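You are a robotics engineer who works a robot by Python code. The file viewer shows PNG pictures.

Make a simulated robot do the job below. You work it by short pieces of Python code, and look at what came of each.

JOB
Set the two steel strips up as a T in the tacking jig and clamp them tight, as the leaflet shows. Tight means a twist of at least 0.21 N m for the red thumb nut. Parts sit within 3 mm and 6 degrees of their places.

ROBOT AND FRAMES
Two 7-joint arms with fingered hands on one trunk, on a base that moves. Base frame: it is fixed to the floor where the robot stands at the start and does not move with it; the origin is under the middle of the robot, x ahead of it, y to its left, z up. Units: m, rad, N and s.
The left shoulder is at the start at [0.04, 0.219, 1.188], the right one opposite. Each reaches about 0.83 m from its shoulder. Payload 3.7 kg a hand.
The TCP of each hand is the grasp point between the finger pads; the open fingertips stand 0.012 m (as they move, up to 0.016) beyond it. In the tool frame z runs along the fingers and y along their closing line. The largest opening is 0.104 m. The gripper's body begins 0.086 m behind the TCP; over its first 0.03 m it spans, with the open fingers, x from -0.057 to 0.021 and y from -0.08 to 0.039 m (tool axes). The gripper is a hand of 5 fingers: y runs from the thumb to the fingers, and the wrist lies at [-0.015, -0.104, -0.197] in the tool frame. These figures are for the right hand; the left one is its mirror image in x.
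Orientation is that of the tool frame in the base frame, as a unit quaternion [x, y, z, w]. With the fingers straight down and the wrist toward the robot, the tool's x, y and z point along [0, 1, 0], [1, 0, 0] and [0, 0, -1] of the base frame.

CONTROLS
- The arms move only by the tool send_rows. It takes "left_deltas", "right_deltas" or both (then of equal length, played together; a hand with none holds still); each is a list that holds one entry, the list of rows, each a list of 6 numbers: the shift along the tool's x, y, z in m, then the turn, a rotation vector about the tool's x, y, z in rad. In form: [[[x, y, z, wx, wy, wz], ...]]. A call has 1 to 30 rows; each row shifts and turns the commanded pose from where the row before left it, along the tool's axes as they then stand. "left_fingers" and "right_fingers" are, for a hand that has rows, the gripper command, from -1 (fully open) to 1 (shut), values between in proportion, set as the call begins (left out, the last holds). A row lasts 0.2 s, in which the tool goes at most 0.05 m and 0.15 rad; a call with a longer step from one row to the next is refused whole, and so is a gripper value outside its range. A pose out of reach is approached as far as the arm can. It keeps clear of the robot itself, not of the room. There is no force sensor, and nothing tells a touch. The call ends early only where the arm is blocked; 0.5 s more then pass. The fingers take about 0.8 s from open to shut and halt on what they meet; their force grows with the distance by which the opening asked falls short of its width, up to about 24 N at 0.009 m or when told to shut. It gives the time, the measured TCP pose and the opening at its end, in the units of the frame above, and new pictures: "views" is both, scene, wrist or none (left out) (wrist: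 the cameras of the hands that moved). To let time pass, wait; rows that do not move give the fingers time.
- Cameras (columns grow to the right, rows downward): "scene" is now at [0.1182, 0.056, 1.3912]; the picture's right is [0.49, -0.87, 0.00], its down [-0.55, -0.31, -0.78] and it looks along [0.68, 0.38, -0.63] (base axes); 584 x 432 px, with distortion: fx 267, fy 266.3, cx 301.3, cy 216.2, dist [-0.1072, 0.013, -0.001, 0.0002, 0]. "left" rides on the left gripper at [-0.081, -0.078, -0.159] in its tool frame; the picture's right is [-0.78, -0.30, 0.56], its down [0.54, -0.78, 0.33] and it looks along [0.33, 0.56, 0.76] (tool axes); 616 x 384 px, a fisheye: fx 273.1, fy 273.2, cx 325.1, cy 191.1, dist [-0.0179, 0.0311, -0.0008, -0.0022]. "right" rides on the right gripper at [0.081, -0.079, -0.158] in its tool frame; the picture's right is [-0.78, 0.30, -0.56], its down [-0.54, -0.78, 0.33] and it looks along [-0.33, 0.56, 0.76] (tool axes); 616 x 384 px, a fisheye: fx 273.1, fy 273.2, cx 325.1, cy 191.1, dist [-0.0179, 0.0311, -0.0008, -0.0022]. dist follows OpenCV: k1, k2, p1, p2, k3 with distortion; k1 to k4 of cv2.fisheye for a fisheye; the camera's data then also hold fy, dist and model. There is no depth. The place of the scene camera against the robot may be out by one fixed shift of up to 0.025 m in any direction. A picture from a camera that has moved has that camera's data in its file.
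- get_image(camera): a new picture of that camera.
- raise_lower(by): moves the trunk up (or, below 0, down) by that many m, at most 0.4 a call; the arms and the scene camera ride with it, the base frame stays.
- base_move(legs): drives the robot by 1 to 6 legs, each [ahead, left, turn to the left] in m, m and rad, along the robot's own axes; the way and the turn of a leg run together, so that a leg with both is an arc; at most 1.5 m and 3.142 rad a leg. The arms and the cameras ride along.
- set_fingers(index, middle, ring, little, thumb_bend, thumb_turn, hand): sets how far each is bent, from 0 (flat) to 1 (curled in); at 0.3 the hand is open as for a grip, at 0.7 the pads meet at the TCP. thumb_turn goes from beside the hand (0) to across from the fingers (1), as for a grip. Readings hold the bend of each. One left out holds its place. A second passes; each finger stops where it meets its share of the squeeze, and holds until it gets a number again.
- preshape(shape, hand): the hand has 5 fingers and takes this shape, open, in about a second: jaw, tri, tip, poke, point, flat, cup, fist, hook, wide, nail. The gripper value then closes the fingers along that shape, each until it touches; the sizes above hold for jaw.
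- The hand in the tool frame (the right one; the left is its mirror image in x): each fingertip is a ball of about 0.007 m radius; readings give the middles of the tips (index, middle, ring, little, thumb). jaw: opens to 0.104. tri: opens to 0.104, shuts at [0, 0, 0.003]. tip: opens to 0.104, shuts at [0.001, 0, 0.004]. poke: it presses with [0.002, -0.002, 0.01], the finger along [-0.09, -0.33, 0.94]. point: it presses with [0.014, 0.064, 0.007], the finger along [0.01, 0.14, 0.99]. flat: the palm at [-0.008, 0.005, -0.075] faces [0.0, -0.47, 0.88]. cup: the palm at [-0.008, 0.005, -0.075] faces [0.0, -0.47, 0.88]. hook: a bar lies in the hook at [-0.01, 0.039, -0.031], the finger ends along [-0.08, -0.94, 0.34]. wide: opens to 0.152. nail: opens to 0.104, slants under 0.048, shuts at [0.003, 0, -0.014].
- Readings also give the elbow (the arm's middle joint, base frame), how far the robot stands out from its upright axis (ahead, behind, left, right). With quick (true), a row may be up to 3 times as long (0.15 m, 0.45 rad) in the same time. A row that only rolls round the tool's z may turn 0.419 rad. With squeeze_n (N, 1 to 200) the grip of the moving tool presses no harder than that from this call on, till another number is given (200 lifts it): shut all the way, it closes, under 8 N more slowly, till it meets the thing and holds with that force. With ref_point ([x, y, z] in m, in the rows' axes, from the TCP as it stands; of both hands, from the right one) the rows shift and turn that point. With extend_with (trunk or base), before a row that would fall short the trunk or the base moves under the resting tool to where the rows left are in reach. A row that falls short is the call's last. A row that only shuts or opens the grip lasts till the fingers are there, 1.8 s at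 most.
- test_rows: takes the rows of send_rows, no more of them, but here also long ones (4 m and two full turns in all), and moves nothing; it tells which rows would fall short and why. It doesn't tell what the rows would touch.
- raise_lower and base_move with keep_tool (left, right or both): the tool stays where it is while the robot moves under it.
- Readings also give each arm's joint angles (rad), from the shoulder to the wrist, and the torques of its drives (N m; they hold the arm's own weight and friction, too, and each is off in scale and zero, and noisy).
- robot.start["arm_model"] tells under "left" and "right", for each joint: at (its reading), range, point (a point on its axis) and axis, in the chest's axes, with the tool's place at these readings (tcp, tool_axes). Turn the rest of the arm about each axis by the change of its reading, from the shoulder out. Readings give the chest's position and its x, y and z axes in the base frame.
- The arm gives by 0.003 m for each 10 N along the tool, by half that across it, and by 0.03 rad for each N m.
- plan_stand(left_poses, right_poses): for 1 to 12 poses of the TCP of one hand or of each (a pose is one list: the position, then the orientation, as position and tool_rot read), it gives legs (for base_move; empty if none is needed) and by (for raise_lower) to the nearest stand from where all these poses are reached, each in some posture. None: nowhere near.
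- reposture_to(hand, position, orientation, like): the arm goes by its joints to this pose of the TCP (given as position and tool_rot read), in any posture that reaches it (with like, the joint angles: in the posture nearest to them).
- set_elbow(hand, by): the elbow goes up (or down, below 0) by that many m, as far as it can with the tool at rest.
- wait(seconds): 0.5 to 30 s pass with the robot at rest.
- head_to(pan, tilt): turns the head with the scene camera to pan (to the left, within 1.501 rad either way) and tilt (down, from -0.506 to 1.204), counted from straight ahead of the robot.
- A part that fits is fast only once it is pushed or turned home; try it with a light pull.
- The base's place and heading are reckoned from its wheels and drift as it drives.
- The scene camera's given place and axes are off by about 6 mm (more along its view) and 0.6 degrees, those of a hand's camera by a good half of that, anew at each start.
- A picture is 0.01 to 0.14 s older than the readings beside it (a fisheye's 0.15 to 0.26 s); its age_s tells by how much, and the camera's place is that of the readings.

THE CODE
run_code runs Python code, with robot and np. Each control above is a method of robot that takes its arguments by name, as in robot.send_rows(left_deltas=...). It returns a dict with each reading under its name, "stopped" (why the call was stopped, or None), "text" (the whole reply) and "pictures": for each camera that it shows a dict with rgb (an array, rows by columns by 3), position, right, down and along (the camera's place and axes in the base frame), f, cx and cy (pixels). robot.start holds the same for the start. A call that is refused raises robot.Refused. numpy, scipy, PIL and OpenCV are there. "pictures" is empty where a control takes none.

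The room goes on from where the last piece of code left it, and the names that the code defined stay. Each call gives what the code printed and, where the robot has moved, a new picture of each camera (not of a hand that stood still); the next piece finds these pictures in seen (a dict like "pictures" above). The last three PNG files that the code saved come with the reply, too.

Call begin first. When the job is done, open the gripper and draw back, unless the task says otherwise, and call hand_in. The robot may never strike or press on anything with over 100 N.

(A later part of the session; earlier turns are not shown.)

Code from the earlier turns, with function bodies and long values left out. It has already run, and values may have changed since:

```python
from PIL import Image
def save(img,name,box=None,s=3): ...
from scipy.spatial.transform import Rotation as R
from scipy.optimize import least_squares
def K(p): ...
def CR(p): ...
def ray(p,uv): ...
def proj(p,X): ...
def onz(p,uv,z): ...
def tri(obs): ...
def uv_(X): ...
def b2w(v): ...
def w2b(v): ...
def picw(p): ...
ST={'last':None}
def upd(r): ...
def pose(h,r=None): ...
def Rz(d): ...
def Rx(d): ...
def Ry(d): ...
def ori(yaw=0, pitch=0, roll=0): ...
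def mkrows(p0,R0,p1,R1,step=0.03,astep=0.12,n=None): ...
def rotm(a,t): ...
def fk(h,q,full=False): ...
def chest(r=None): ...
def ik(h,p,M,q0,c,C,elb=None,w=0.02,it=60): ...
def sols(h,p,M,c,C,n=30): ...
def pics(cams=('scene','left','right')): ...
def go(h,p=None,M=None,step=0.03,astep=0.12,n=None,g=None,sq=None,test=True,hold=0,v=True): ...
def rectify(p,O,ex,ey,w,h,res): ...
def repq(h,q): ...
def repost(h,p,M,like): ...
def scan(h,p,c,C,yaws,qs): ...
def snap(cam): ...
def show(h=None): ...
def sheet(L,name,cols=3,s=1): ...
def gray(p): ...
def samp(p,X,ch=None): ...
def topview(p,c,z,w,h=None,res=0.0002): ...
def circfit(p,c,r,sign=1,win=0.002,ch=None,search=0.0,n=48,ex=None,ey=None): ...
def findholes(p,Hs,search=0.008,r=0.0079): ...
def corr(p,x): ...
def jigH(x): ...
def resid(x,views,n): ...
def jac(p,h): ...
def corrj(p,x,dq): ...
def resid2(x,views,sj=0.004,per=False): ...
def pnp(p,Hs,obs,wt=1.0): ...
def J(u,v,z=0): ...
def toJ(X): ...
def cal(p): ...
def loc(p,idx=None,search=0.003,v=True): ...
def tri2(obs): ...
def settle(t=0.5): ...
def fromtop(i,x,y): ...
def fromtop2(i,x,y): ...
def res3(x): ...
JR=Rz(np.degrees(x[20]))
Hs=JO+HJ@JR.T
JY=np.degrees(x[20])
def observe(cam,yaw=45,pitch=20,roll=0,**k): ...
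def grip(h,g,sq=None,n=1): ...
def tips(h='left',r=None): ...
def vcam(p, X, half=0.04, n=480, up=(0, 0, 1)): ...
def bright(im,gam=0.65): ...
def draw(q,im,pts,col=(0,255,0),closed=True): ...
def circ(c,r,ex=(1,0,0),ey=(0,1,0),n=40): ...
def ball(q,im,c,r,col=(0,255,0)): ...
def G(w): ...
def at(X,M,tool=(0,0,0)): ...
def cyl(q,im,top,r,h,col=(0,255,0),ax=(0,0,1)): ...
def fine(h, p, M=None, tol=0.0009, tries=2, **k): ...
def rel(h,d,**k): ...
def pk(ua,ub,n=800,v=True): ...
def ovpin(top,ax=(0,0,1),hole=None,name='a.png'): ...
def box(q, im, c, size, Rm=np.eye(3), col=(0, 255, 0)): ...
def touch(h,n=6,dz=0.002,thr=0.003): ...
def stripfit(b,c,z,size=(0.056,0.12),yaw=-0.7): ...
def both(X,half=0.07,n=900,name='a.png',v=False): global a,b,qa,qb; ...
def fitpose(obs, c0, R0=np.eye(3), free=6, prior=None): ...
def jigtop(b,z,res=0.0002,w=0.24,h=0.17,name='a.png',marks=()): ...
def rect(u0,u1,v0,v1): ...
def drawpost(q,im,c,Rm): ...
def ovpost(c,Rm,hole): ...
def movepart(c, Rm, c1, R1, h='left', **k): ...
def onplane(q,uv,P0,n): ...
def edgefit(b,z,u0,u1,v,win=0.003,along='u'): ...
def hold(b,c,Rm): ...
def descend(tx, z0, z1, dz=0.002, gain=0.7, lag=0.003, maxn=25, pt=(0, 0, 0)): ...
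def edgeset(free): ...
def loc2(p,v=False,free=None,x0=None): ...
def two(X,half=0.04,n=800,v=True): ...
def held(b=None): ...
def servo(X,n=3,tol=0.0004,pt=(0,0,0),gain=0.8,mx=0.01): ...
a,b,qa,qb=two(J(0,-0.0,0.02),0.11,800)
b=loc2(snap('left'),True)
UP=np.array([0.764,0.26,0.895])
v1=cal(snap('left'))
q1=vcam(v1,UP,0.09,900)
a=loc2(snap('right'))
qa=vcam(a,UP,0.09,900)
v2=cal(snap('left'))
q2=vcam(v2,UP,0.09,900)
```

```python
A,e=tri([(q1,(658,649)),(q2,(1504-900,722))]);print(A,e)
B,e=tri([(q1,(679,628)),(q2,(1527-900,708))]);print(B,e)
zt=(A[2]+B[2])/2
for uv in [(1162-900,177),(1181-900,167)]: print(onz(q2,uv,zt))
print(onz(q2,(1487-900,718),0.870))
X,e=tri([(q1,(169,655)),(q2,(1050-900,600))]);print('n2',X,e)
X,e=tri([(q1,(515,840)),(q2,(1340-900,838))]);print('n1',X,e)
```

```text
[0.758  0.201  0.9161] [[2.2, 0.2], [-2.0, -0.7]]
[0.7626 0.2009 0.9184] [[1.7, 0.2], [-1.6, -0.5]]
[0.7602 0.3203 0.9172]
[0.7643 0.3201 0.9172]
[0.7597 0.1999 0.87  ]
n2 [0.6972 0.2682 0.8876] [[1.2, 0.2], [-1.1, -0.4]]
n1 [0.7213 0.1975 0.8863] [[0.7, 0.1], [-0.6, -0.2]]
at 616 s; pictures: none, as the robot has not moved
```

```python
UC=np.array([0.7613,0.2605,0.9175]);UY=-0.9
grip('left',G(0.03))
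fine('left',[UC[0],UC[1],0.95],ori(UY))
fine('left',[UC[0],UC[1],0.907],ori(UY))
r=settle();print(np.round(np.array(r['left_fingertips']),4))
both(np.array([0.761,0.25,0.905]),0.07,800)
```

```text
l at [0.7626 0.2601 0.9513] err [ 1.3 -0.4  1.3] bias [-2.2 -1.6 -0.3] w 0.0302
l at [0.7614 0.2606 0.9068] err [ 0.1  0.1 -0.2] bias [-3.5 -1.9 -1.7] w 0.0302
[[-0.0091  0.0219  0.0034]
 [ 0.0091  0.0214  0.0037]
 [ 0.0247 -0.0073 -0.0543]
 [ 0.036  -0.0077 -0.062 ]
 [ 0.0007 -0.0224  0.003 ]]
at 623 s; pictures: scene, left, a.png
```

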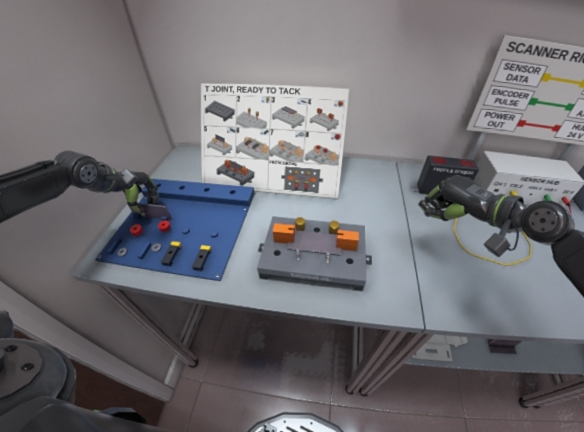

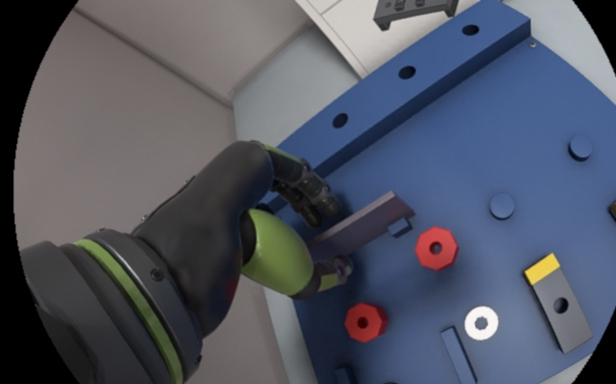

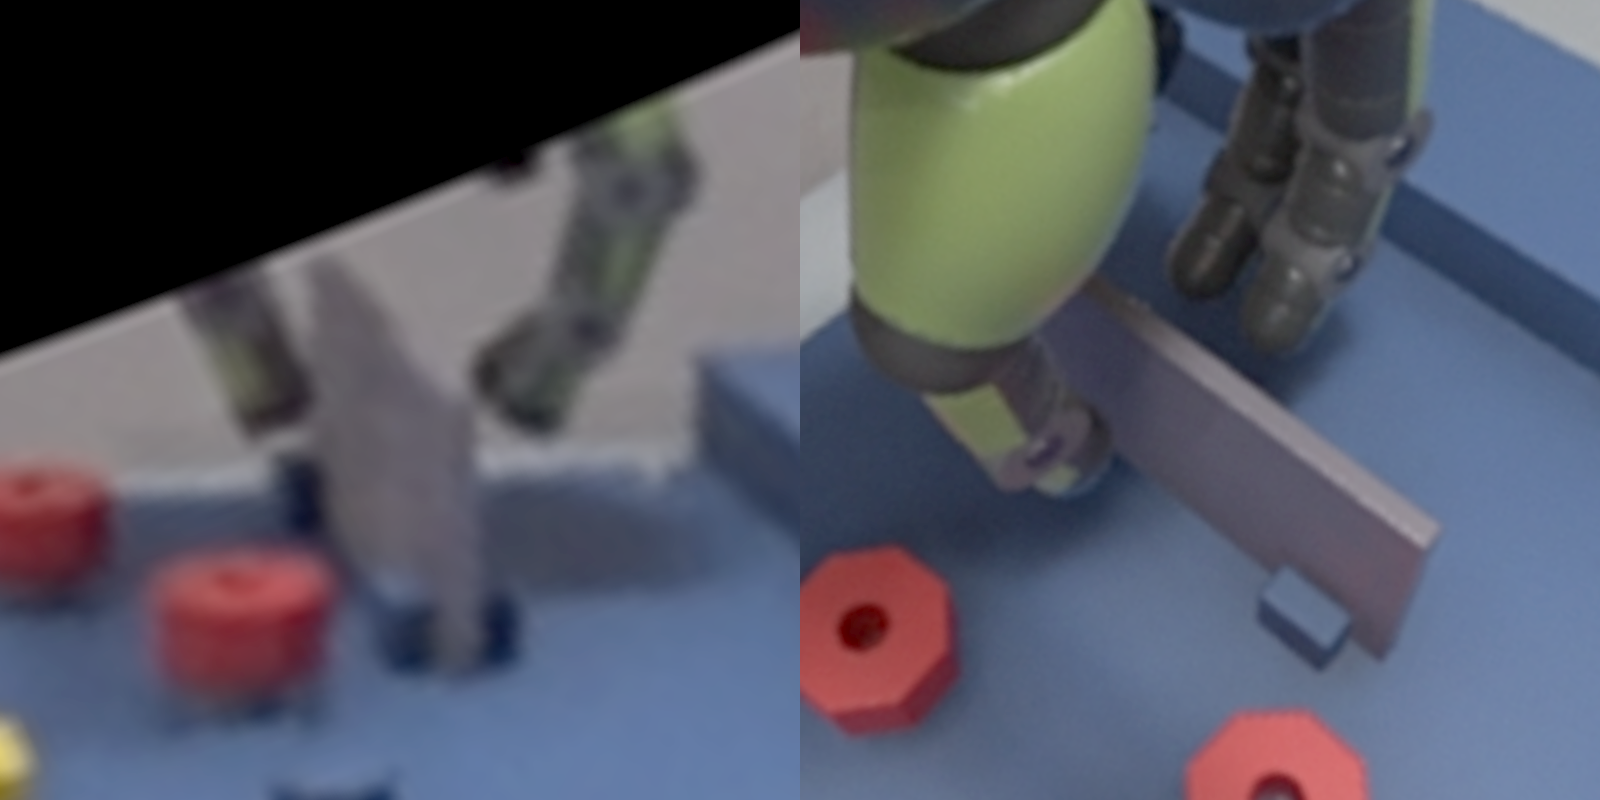

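```python
print(onz(qb,(621,552),0.917),onz(qb,(641,528),0.917),onz(qb,(586,661),0.870))
for qq,uv in [(q1,(658,649)),(q2,(604,722))]: print(tri([(qq,uv),(qb,(621,552))]))
grip('left',G(0.012),sq=20);r=grip('left',1,sq=20);r=settle();print(r['left_grip_width'],np.round(np.array(r['left_fingertips']),4));show('left')
both(np.array([0.761,0.25,0.905]),0.07,800)
```

```text
[0.7567 0.2022 0.917 ] [0.762  0.2022 0.917 ] [0.7576 0.2013 0.87  ]
(array([0.7581, 0.202 , 0.9145]), [[-3.0, -1.7], [3.6, 1.6]])
(array([0.7578, 0.2015, 0.9159]), [[-4.9, -2.6], [6.5, 0.9]])
0.0001 [[-0.0102  0.0061  0.0037]
 [ 0.0087  0.007   0.0035]
 [ 0.0251 -0.0057 -0.0645]
 [ 0.0359 -0.0074 -0.0679]
 [ 0.0004 -0.0079  0.0037]]
l p [0.7615 0.2601 0.9073] err [3.7 1.4 2. ] [0.  0.4 0. ] w 0.0001 q [ 0.83  1.64 -1.15  1.47  1.54 -0.62  0.18] elb [0.37 0.29 1.19]
at 626 s; pictures: scene, left, a.png
```

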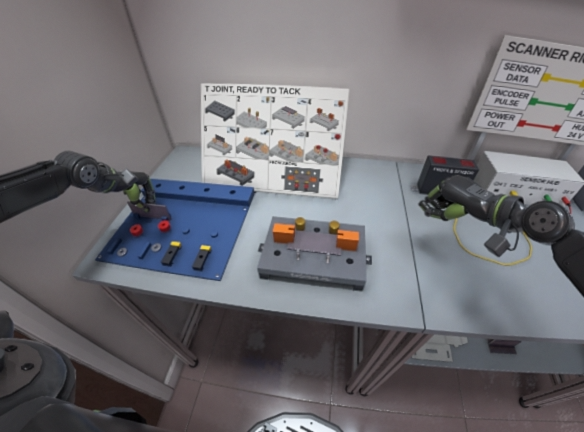

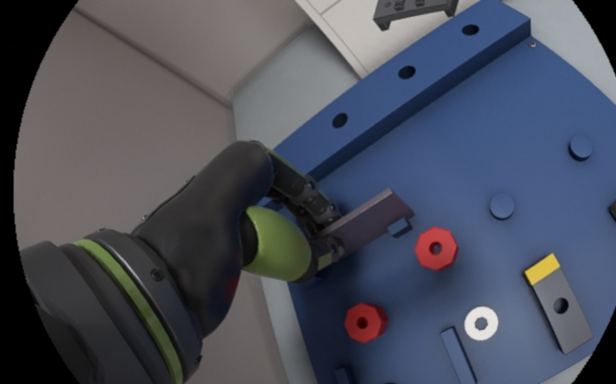

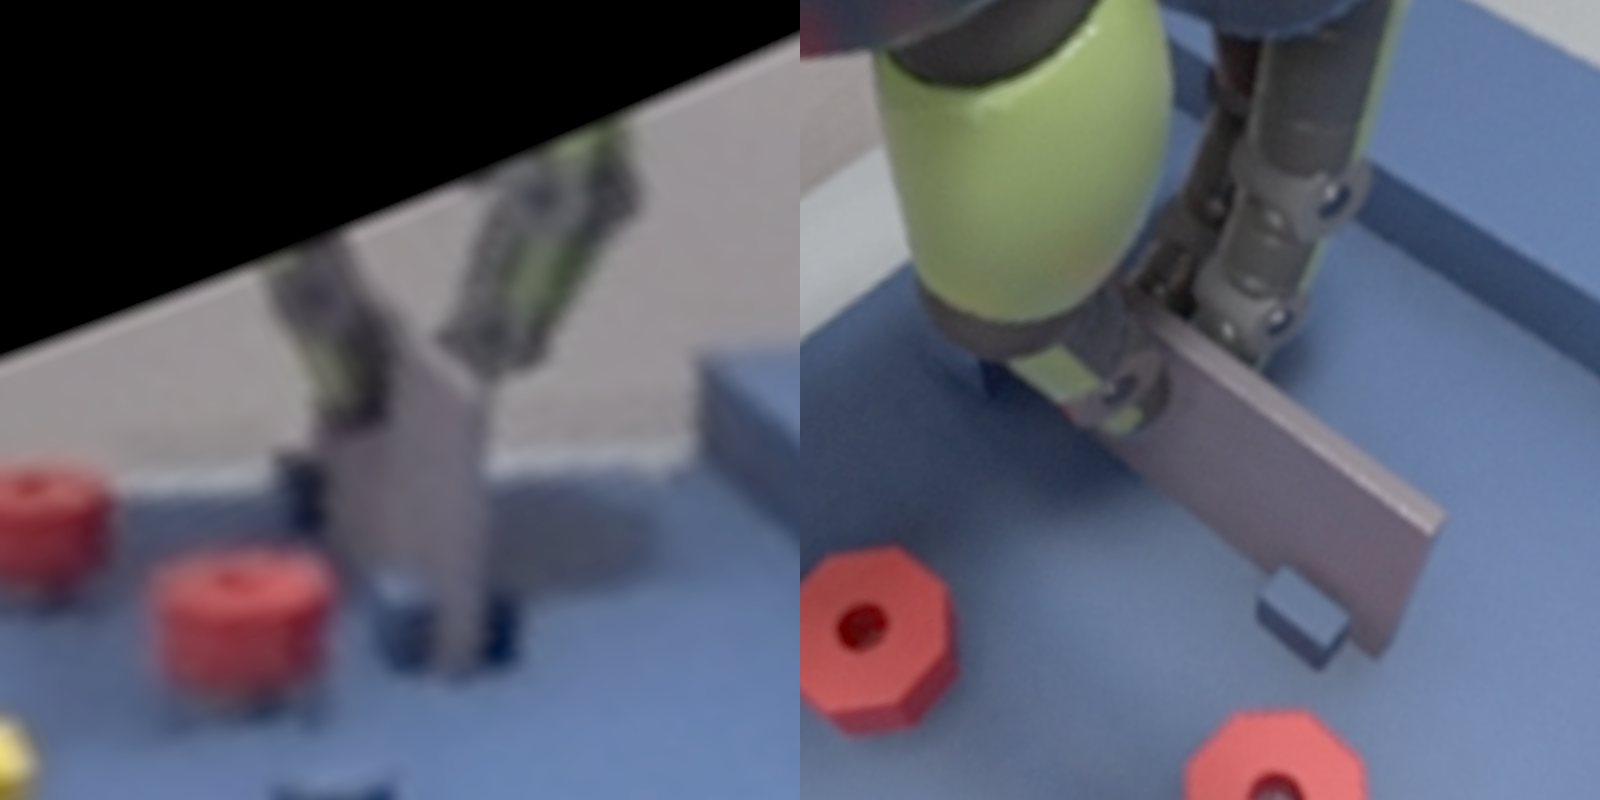

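```python
rel('left',[0,0,0.016],step=0.004);settle()
both(np.array([0.761,0.25,0.915]),0.07,800)
```

```text
l p [0.7615 0.2602 0.9218] err [3.7 1.5 0.5] [0.  0.4 0. ] w 0.0001 q [ 0.84  1.65 -1.12  1.48  1.54 -0.67  0.18] elb [0.37 0.29 1.2 ]
at 628 s; pictures: scene, left, a.png
```

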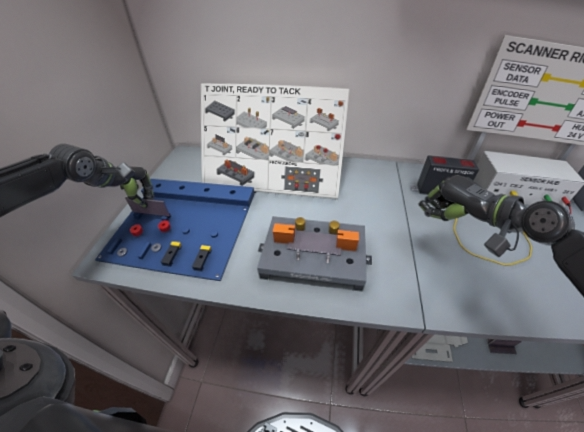

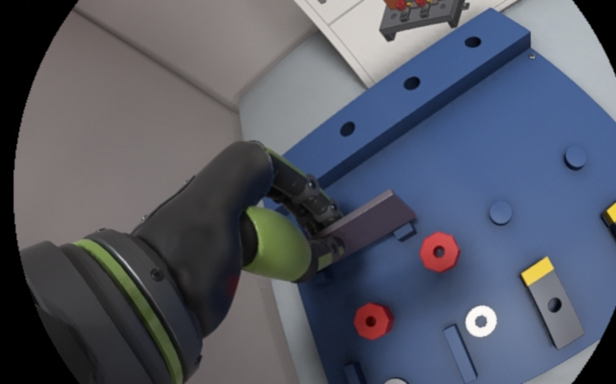

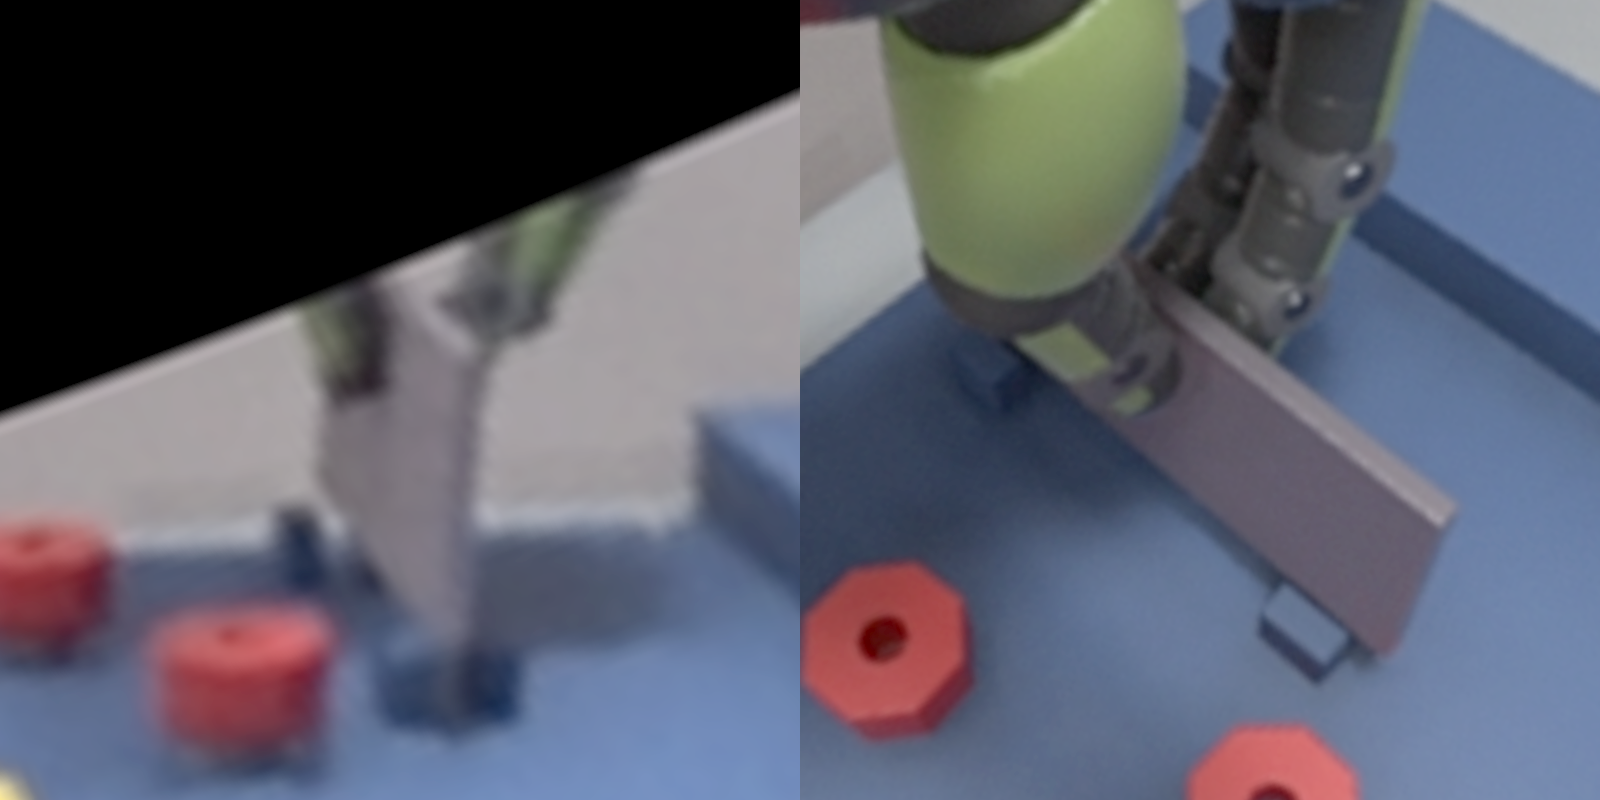

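```python
rel('left',[0,0,0.09],step=0.012)
go('left',J(-0.002,0,0.1),ori(JY),step=0.018);settle()
fine('left',J(0,0,0.092),ori(JY))
a,b,qa,qb=two(J(0,0,0.06),0.075,900)
sheet([bright(qa['rgb']),bright(qb['rgb'])],'a.png',2)
```

```text
l p [0.7606 0.2598 1.0129] err [2.8 1.2 1.6] [0.  0.4 0. ] w 0.0001 q [ 0.94  1.69 -0.94  1.51  1.55 -0.94  0.14] elb [0.36 0.29 1.21]
l p [ 0.7009 -0.1982  1.0069] err [ 3.2  0.2 -0.4] [-0.   0.3 -0.5] w 0.0001 q [ 1.21  0.68 -1.06  2.03  0.76 -1.84  1.32] elb [0.57 0.09 1.1 ]
l at [ 0.7009 -0.197   0.9993] err [1.1 1.5 0. ] bias [-2.5 -0.4 -0.5] w 0.0001
right inliers 93 of 141 [ 5.9  2.   1.3 -2.3  2.2  0.6]
left inliers 83 of 137 [ 0.2  0.8 -1.2 -2.   0.4 -0.3]
at 639 s; pictures: scene, left, a.png
```

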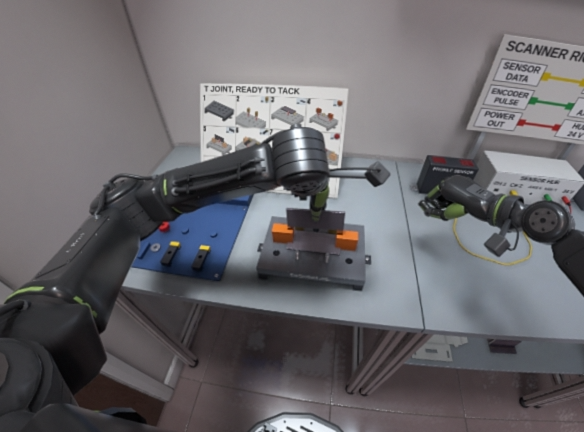

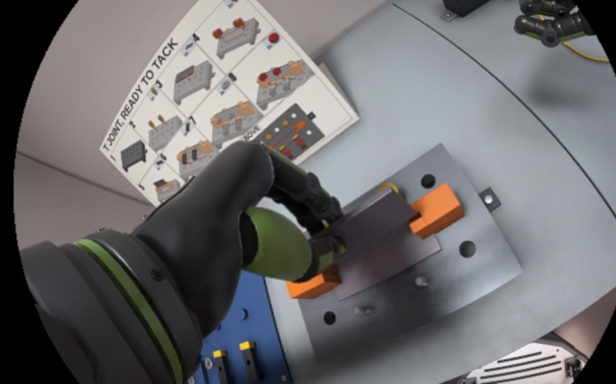

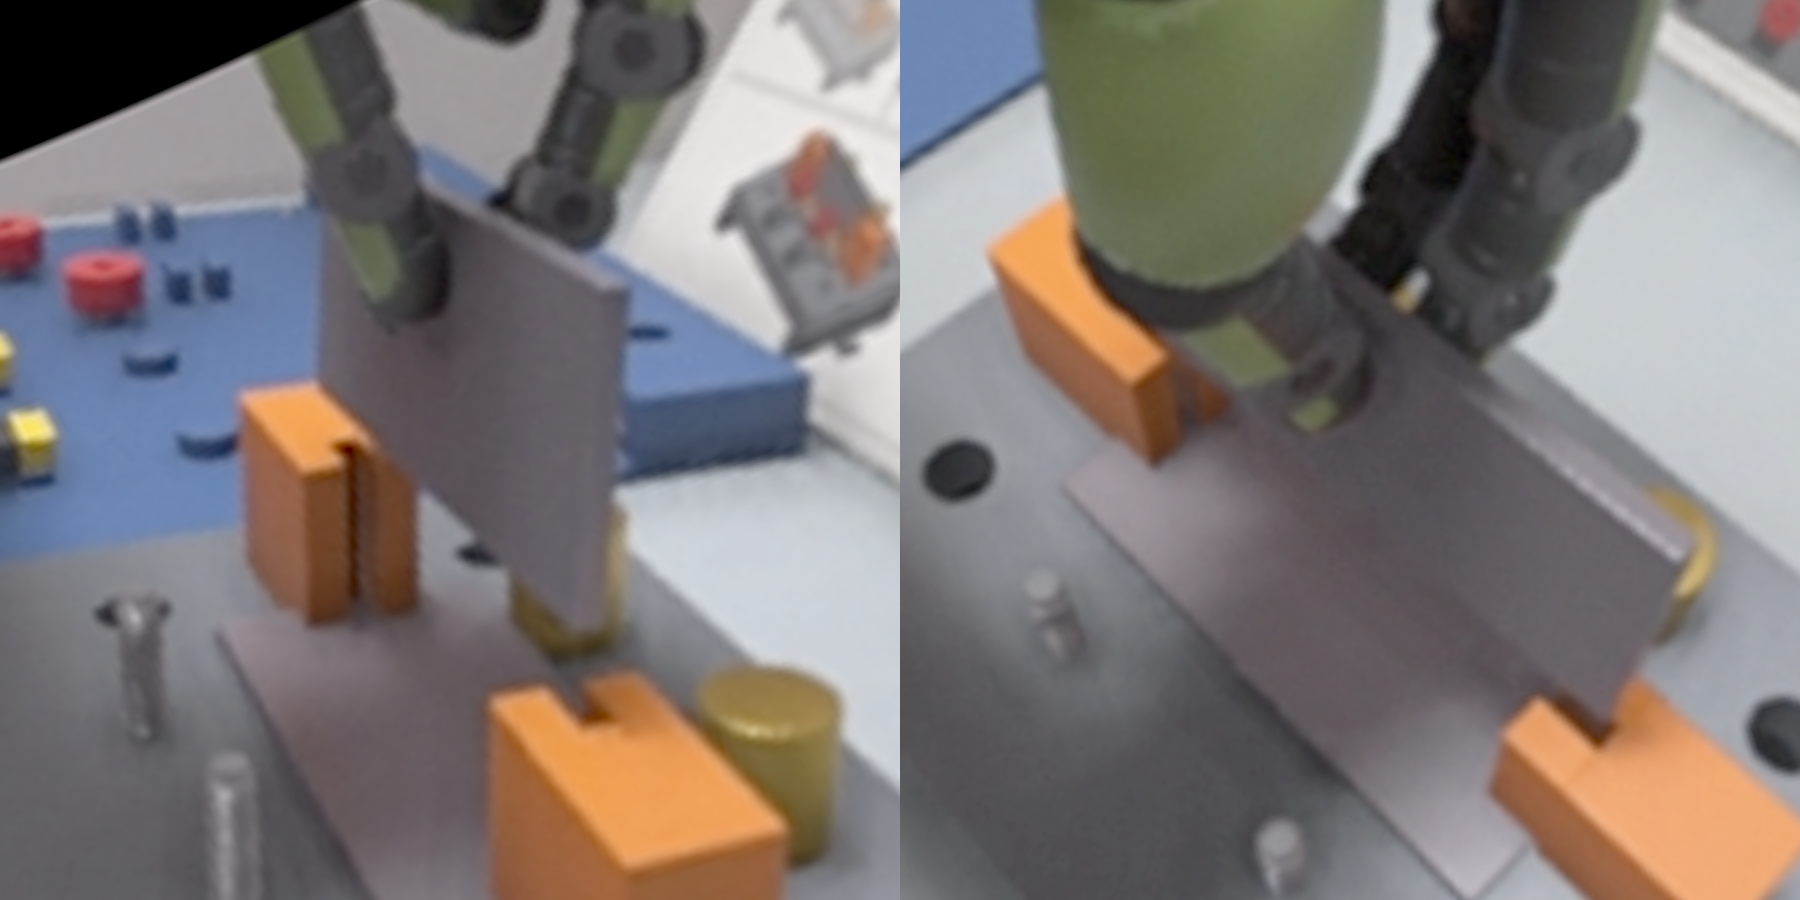

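```python
def fitup(obs,x0=None,dims=None):
    # obs: (cam,uv,(sx,sy,sz)) signs; origin bottom centre
    def f(x):
        Rm=JR@R.from_rotvec(x[3:6]).as_matrix();c=J(*x[:3]);T,L,H=x[6:9] if dims is None else dims
        r=[proj(q,c+Rm@np.array([s[0]*T/2,s[1]*L/2,s[2]*H]))-np.array(uv) for q,uv,s in obs]
        return np.r_[np.concatenate(r),(x[6]-0.004)*2000,(x[7]-0.119)*1000,(x[8]-0.048)*500]
    s=least_squares(f,[0,0,0.055,0,0,0,0.004,0.119,0.048],x_scale=0.001);x=s.x
    print('pos',np.round(x[:3]*1000,1),'rot',np.round(np.degrees(x[3:6]),2),'dims',np.round(x[6:]*1000,1),'res',np.round(s.fun,1))
    return J(*x[:3]),JR@R.from_rotvec(x[3:6]).as_matrix(),x[6:]
obs=[(qa,(608,294),(-1,-1,1)),(qa,(629,288),(1,-1,1)),(qa,(583,632),(-1,-1,0)),(qa,(604,626),(1,-1,0)),(qa,(320,382),(-1,1,0)),
(qb,(777,565),(-1,-1,1)),(qb,(797,543),(1,-1,1)),(qb,(708,722),(-1,-1,0))]
c1,R1,UD=fitup(obs)
sc=snap('scene');sc=loc(sc,search=0.012,v=True);qs=vcam(sc,J(0,0,0.05),0.11,900)
def ovup(c,Rm,qs_=None,name='a.png'):
    ims=[]
    for q in qs_ or (qa,qb):
        im=bright(q['rgb']);box(q,im,c+Rm@[0,0,UD[2]],UD,Rm);ims.append(im)
    sheet(ims,name,2)
ovup(c1,R1)
ovup(c1,R1,[qs],'b.png')
```

```text
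pos [-1.7  0.6 53.6] rot [-1.65  3.38  0.29] dims [  3.7 120.7  48.9] res [-2.5 -2.5  1.7  2.2 -2.2 -1.5  0.7  1.6 -0.1  1.3  1.8 -1.3  0.1  2.6  0.1 -3.  -0.6  1.7  0.5]
Traceback (most recent call last):
  File "code27", line 9, in loc
    q=cal(p);obs=findholes(q,Hs,search)
  File "code27", line 7, in cal
    return corrj(p,XC[o:o+6],XC[o+6:o+13])
  File "code26", line 9, in corrj
    h=p['cam'];pts,ax=jac(p,h)
                      ~~~^^^^^
  File "code26", line 5, in jac
    r=p['r'];c,C=chest(r);pp,MM,pts,ax=fk(h,r[h+'_joint angles'],True)
                                            ~^^^^^^^^^^^^^^^^^^^
KeyError: 'scene_joint angles'
at 639 s; pictures: none, as the robot has not moved
```

```python
def ovup(c,Rm,qs_=None,name='a.png'):
    ims=[]
    for q in qs_ or (qa,qb):
        im=bright(q['rgb']);box(q,im,c+Rm@[0,0,UD[2]],UD,Rm);ims.append(im)
    sheet(ims,name,len(ims))
ovup(c1,R1)
sc=snap('scene');qs=vcam(sc,J(0,0,0.03),0.14,1000);Image.fromarray(bright(qs['rgb'])).save('b.png')
```

```text
at 639 s; pictures: a.png, b.png
```

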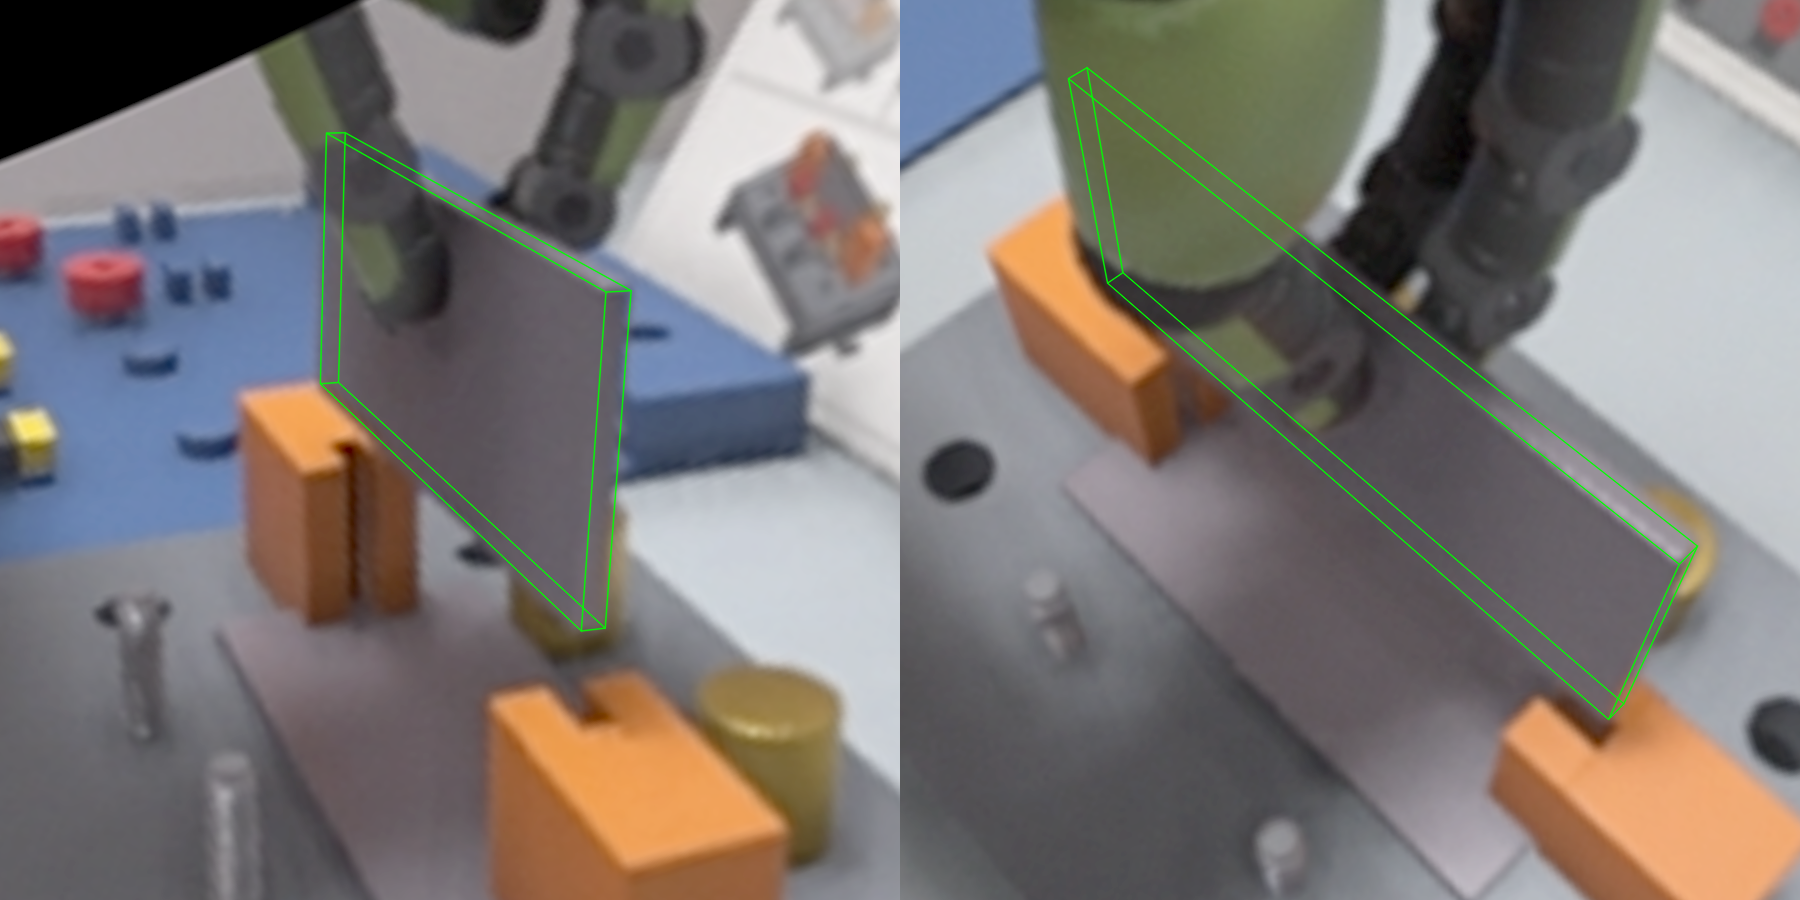

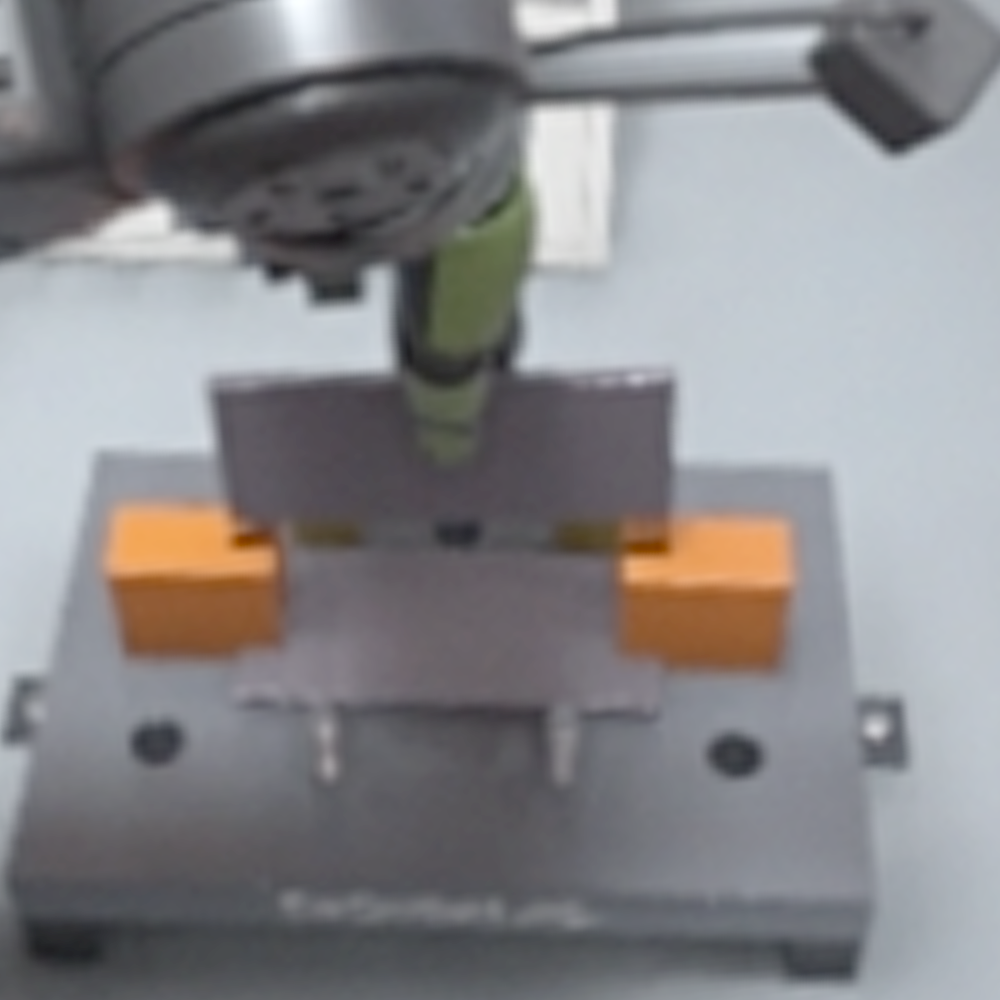

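```python
feat=[((158,742),Hs[10]),((735,755),Hs[11]),((97,454),J(.07,.115,0)),((831,468),J(.07,-.115,0)),((106,574),J(-.012,.094,.04)),((795,588),J(-.012,-.0937,.04)),((113,507),J(.012,.094,.04)),((790,520),J(.012,-.0937,.04)),((125,657),J(-.012,.094,0)),((781,670),J(-.012,-.0937,0))]
def fsc(x): 
    q=corr(qs,x);return np.r_[np.concatenate([proj(q,X)-np.array(uv) for uv,X in feat]),x[:3]/0.015,x[3:]/0.015]
s=least_squares(fsc,np.zeros(6),x_scale=0.001);print(np.round(s.x*1000,1),np.round(s.fun,1))
qs2=corr(qs,s.x)
obs2=obs+[(qs2,(210,383),(-1,1,1)),(qs2,(676,378),(-1,-1,1))]
c1,R1,UD=fitup(obs2)
ovup(c1,R1,[qs2],'b.png')
```

```text
[ 16.  -19.7   1.4  -0.9  -4.1  -2.5] [ 1.5  0.4  1.1 -0.1 -1.4 -1.7  1.1 -1.7 -1.5 -2.4 -1.1 -2.5  4.5 -0.9 -1.8 -0.8 -1.   4.5 -1.4  5.2  1.1 -1.3  0.1 -0.1 -0.3 -0.2]
pos [-1.8 -0.2 53.8] rot [-1.27  3.38  0.48] dims [  3.6 118.7  49.2] res [-1.6 -3.6  1.9  1.1 -2.4 -1.3 -0.2  1.8  1.2  0.8  3.1 -1.8  0.8  2.5 -0.9 -4.  -0.9  2.3  0.9  5.7 -0.8 -0.3  0.6]
at 639 s; pictures: b.png
```

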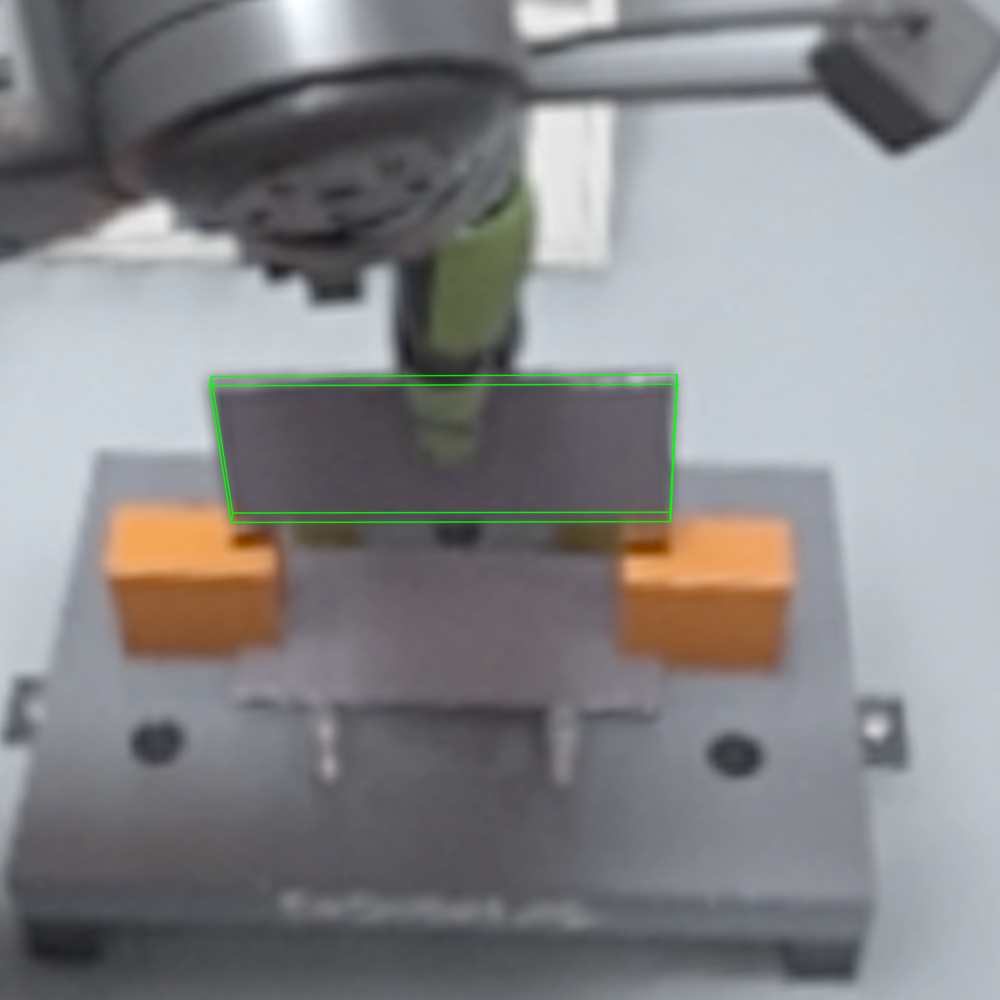

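```python
hold(b,c1,R1)
Rt=JR@R.from_rotvec(np.radians([-1.0,0,0])).as_matrix()
movepart(c1,R1,J(0,-0.0005,0.050),Rt,step=0.004,astep=0.02);settle()
servo((0,-0.0005,0.0455),n=3)
a,b,qa,qb=two(J(0,0,0.055),0.075,900)
c,Rm=held(b);print(toJ(c)*1000,np.degrees(R.from_matrix(JR.T@Rm).as_rotvec()))
ovup(c,Rm);sheet([bright(qa['rgb']),bright(qb['rgb'])],'b.png',2)
```

```text
l p [ 0.6992 -0.1982  0.9955] err [2.3 1.1 0.5] [-0.3  0.   0.1] w 0.0001 q [ 1.18  0.69 -1.09  2.08  0.66 -1.82  1.35] elb [0.57 0.1  1.1 ]
servo [-0.6 -1.1 45.5]
right inliers 84 of 143 [ 6.1  2.1  0.9 -2.3  2.7  0.9]
left inliers 88 of 140 [-0.4 -0.9 -0.8 -0.1 -1.2 -1.1]
[-0.5698 -1.0947 45.4153] [-1.186  -0.3637  0.5013]
at 644 s; pictures: scene, left, a.png, b.png
```

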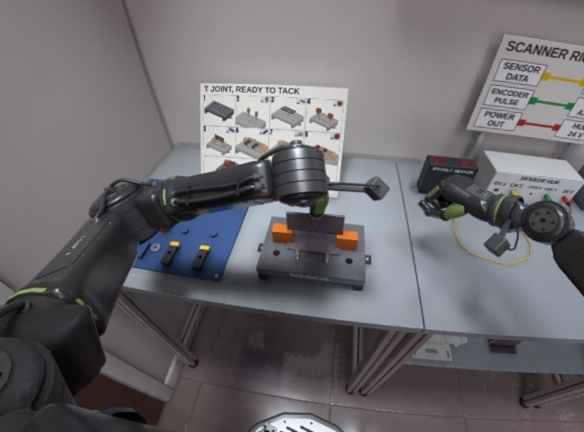

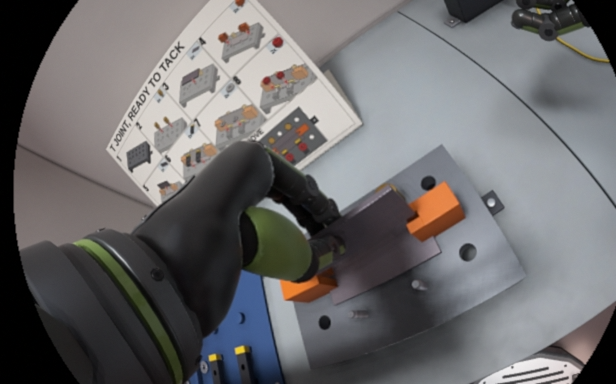

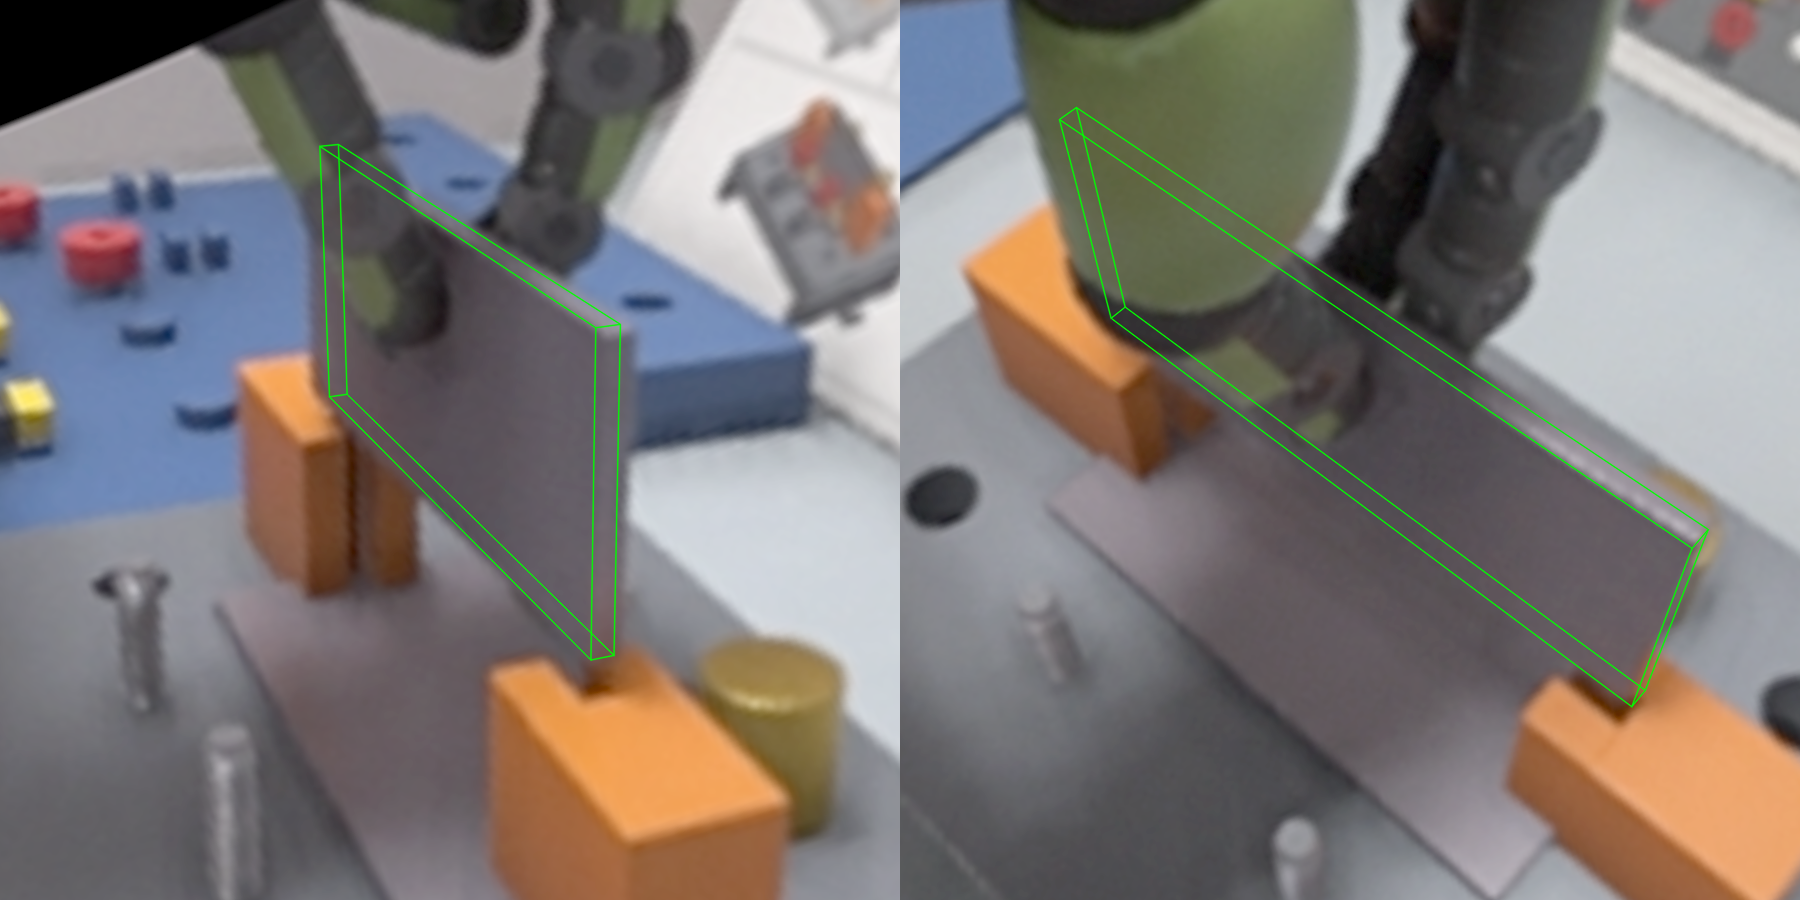

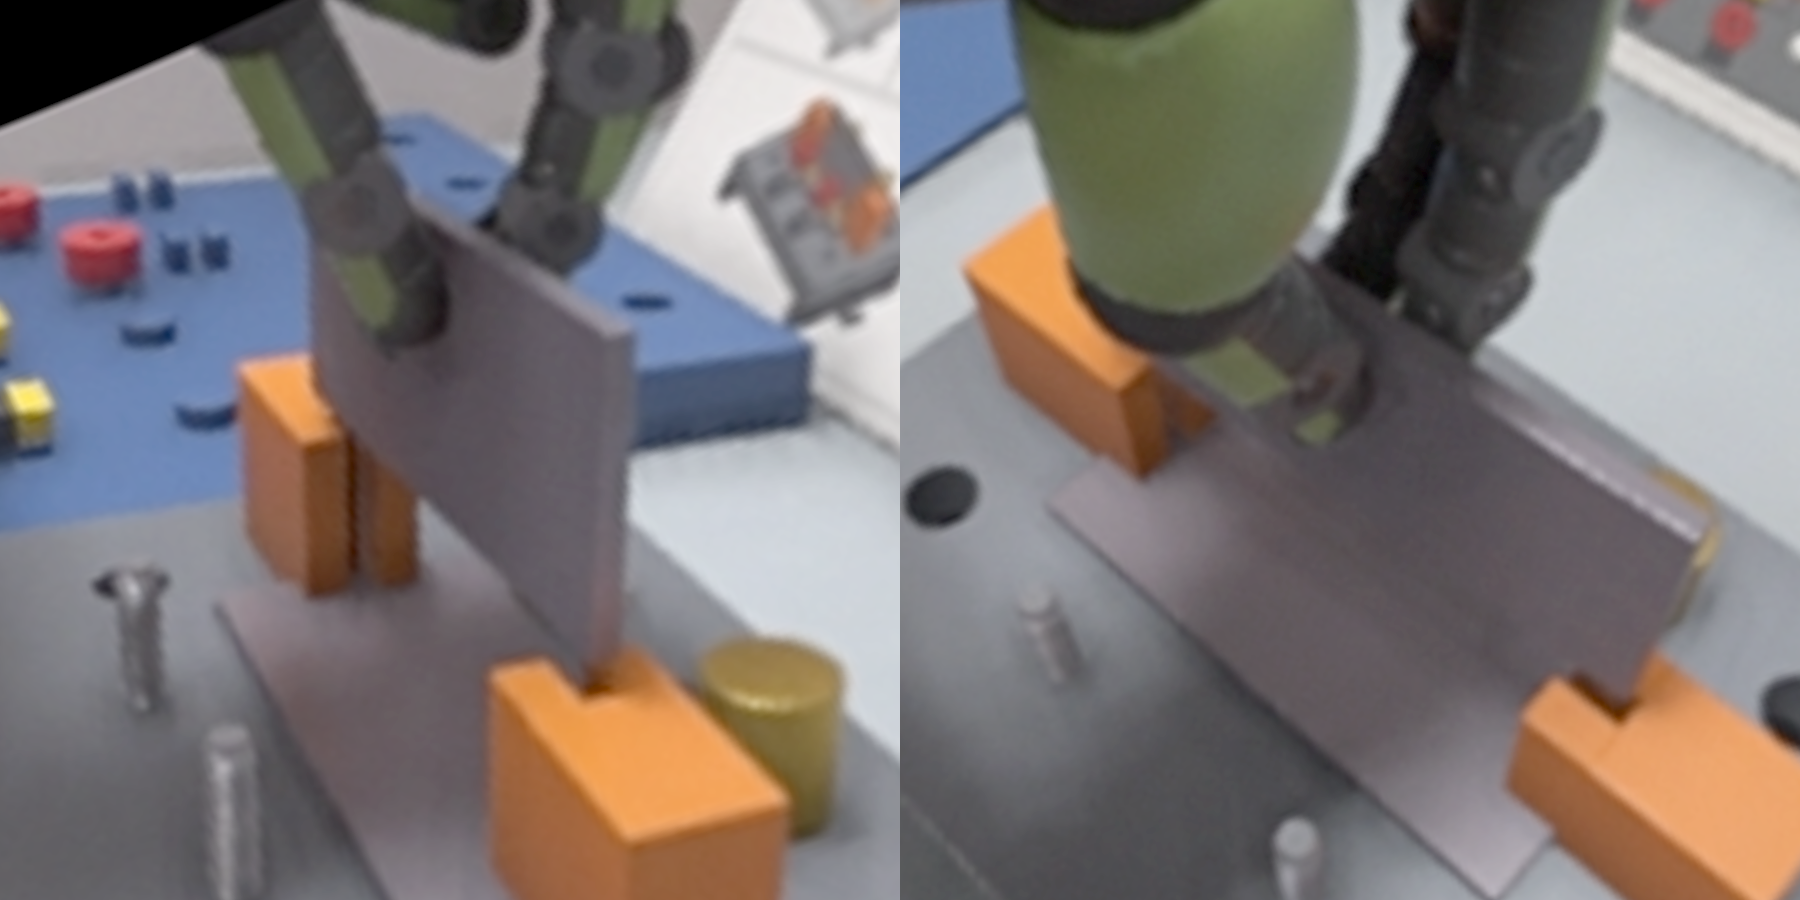

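```python
SCX=s.x.copy()
def scv(X=None,half=0.14,n=1000):
    sc=snap('scene');q=vcam(sc,J(0,0,0.03),0.14,1000);return corr(q,SCX)
qs2=scv();Image.fromarray(bright(qs2['rgb'])).save('c.png')
obs=[(qa,(610,336),(-1,-1,1)),(qa,(635,329),(1,-1,1)),(qa,(591,668),(-1,-1,0)),(qa,(618,661),(1,-1,0)),(qa,(314,388),(-1,1,0)),
(qb,(797,543),(-1,-1,1)),(qb,(815,519),(1,-1,1)),(qb,(733,706),(-1,-1,0))]
c1,R1,_=fitup(obs,dims=(0.004,0.1187,0.0492))
ovup(c1,R1);ovup(c1,R1,[qs2],'b.png')
r=ST['last'];print(r['left_grip_width'],np.round(np.array(r['left_fingertips']),4))
```

```text
pos [-1.4 -0.3 45.3] rot [-0.12  1.25  2.12] dims [  4. 119.  48.] res [-0.7 -1.1  1.   2.6  1.  -4.  -1.  -1.8  0.3  3.9  2.6  0.1  1.2  3.4 -4.6 -2.6  0.   0.   0. ]
0.0001 [[-0.0072  0.0073  0.0044]
 [ 0.0088  0.0062  0.003 ]
 [ 0.0249 -0.004  -0.0646]
 [ 0.0366 -0.0057 -0.0709]
 [-0.0009 -0.008   0.0024]]
at 644 s; pictures: c.png, a.png, b.png
```

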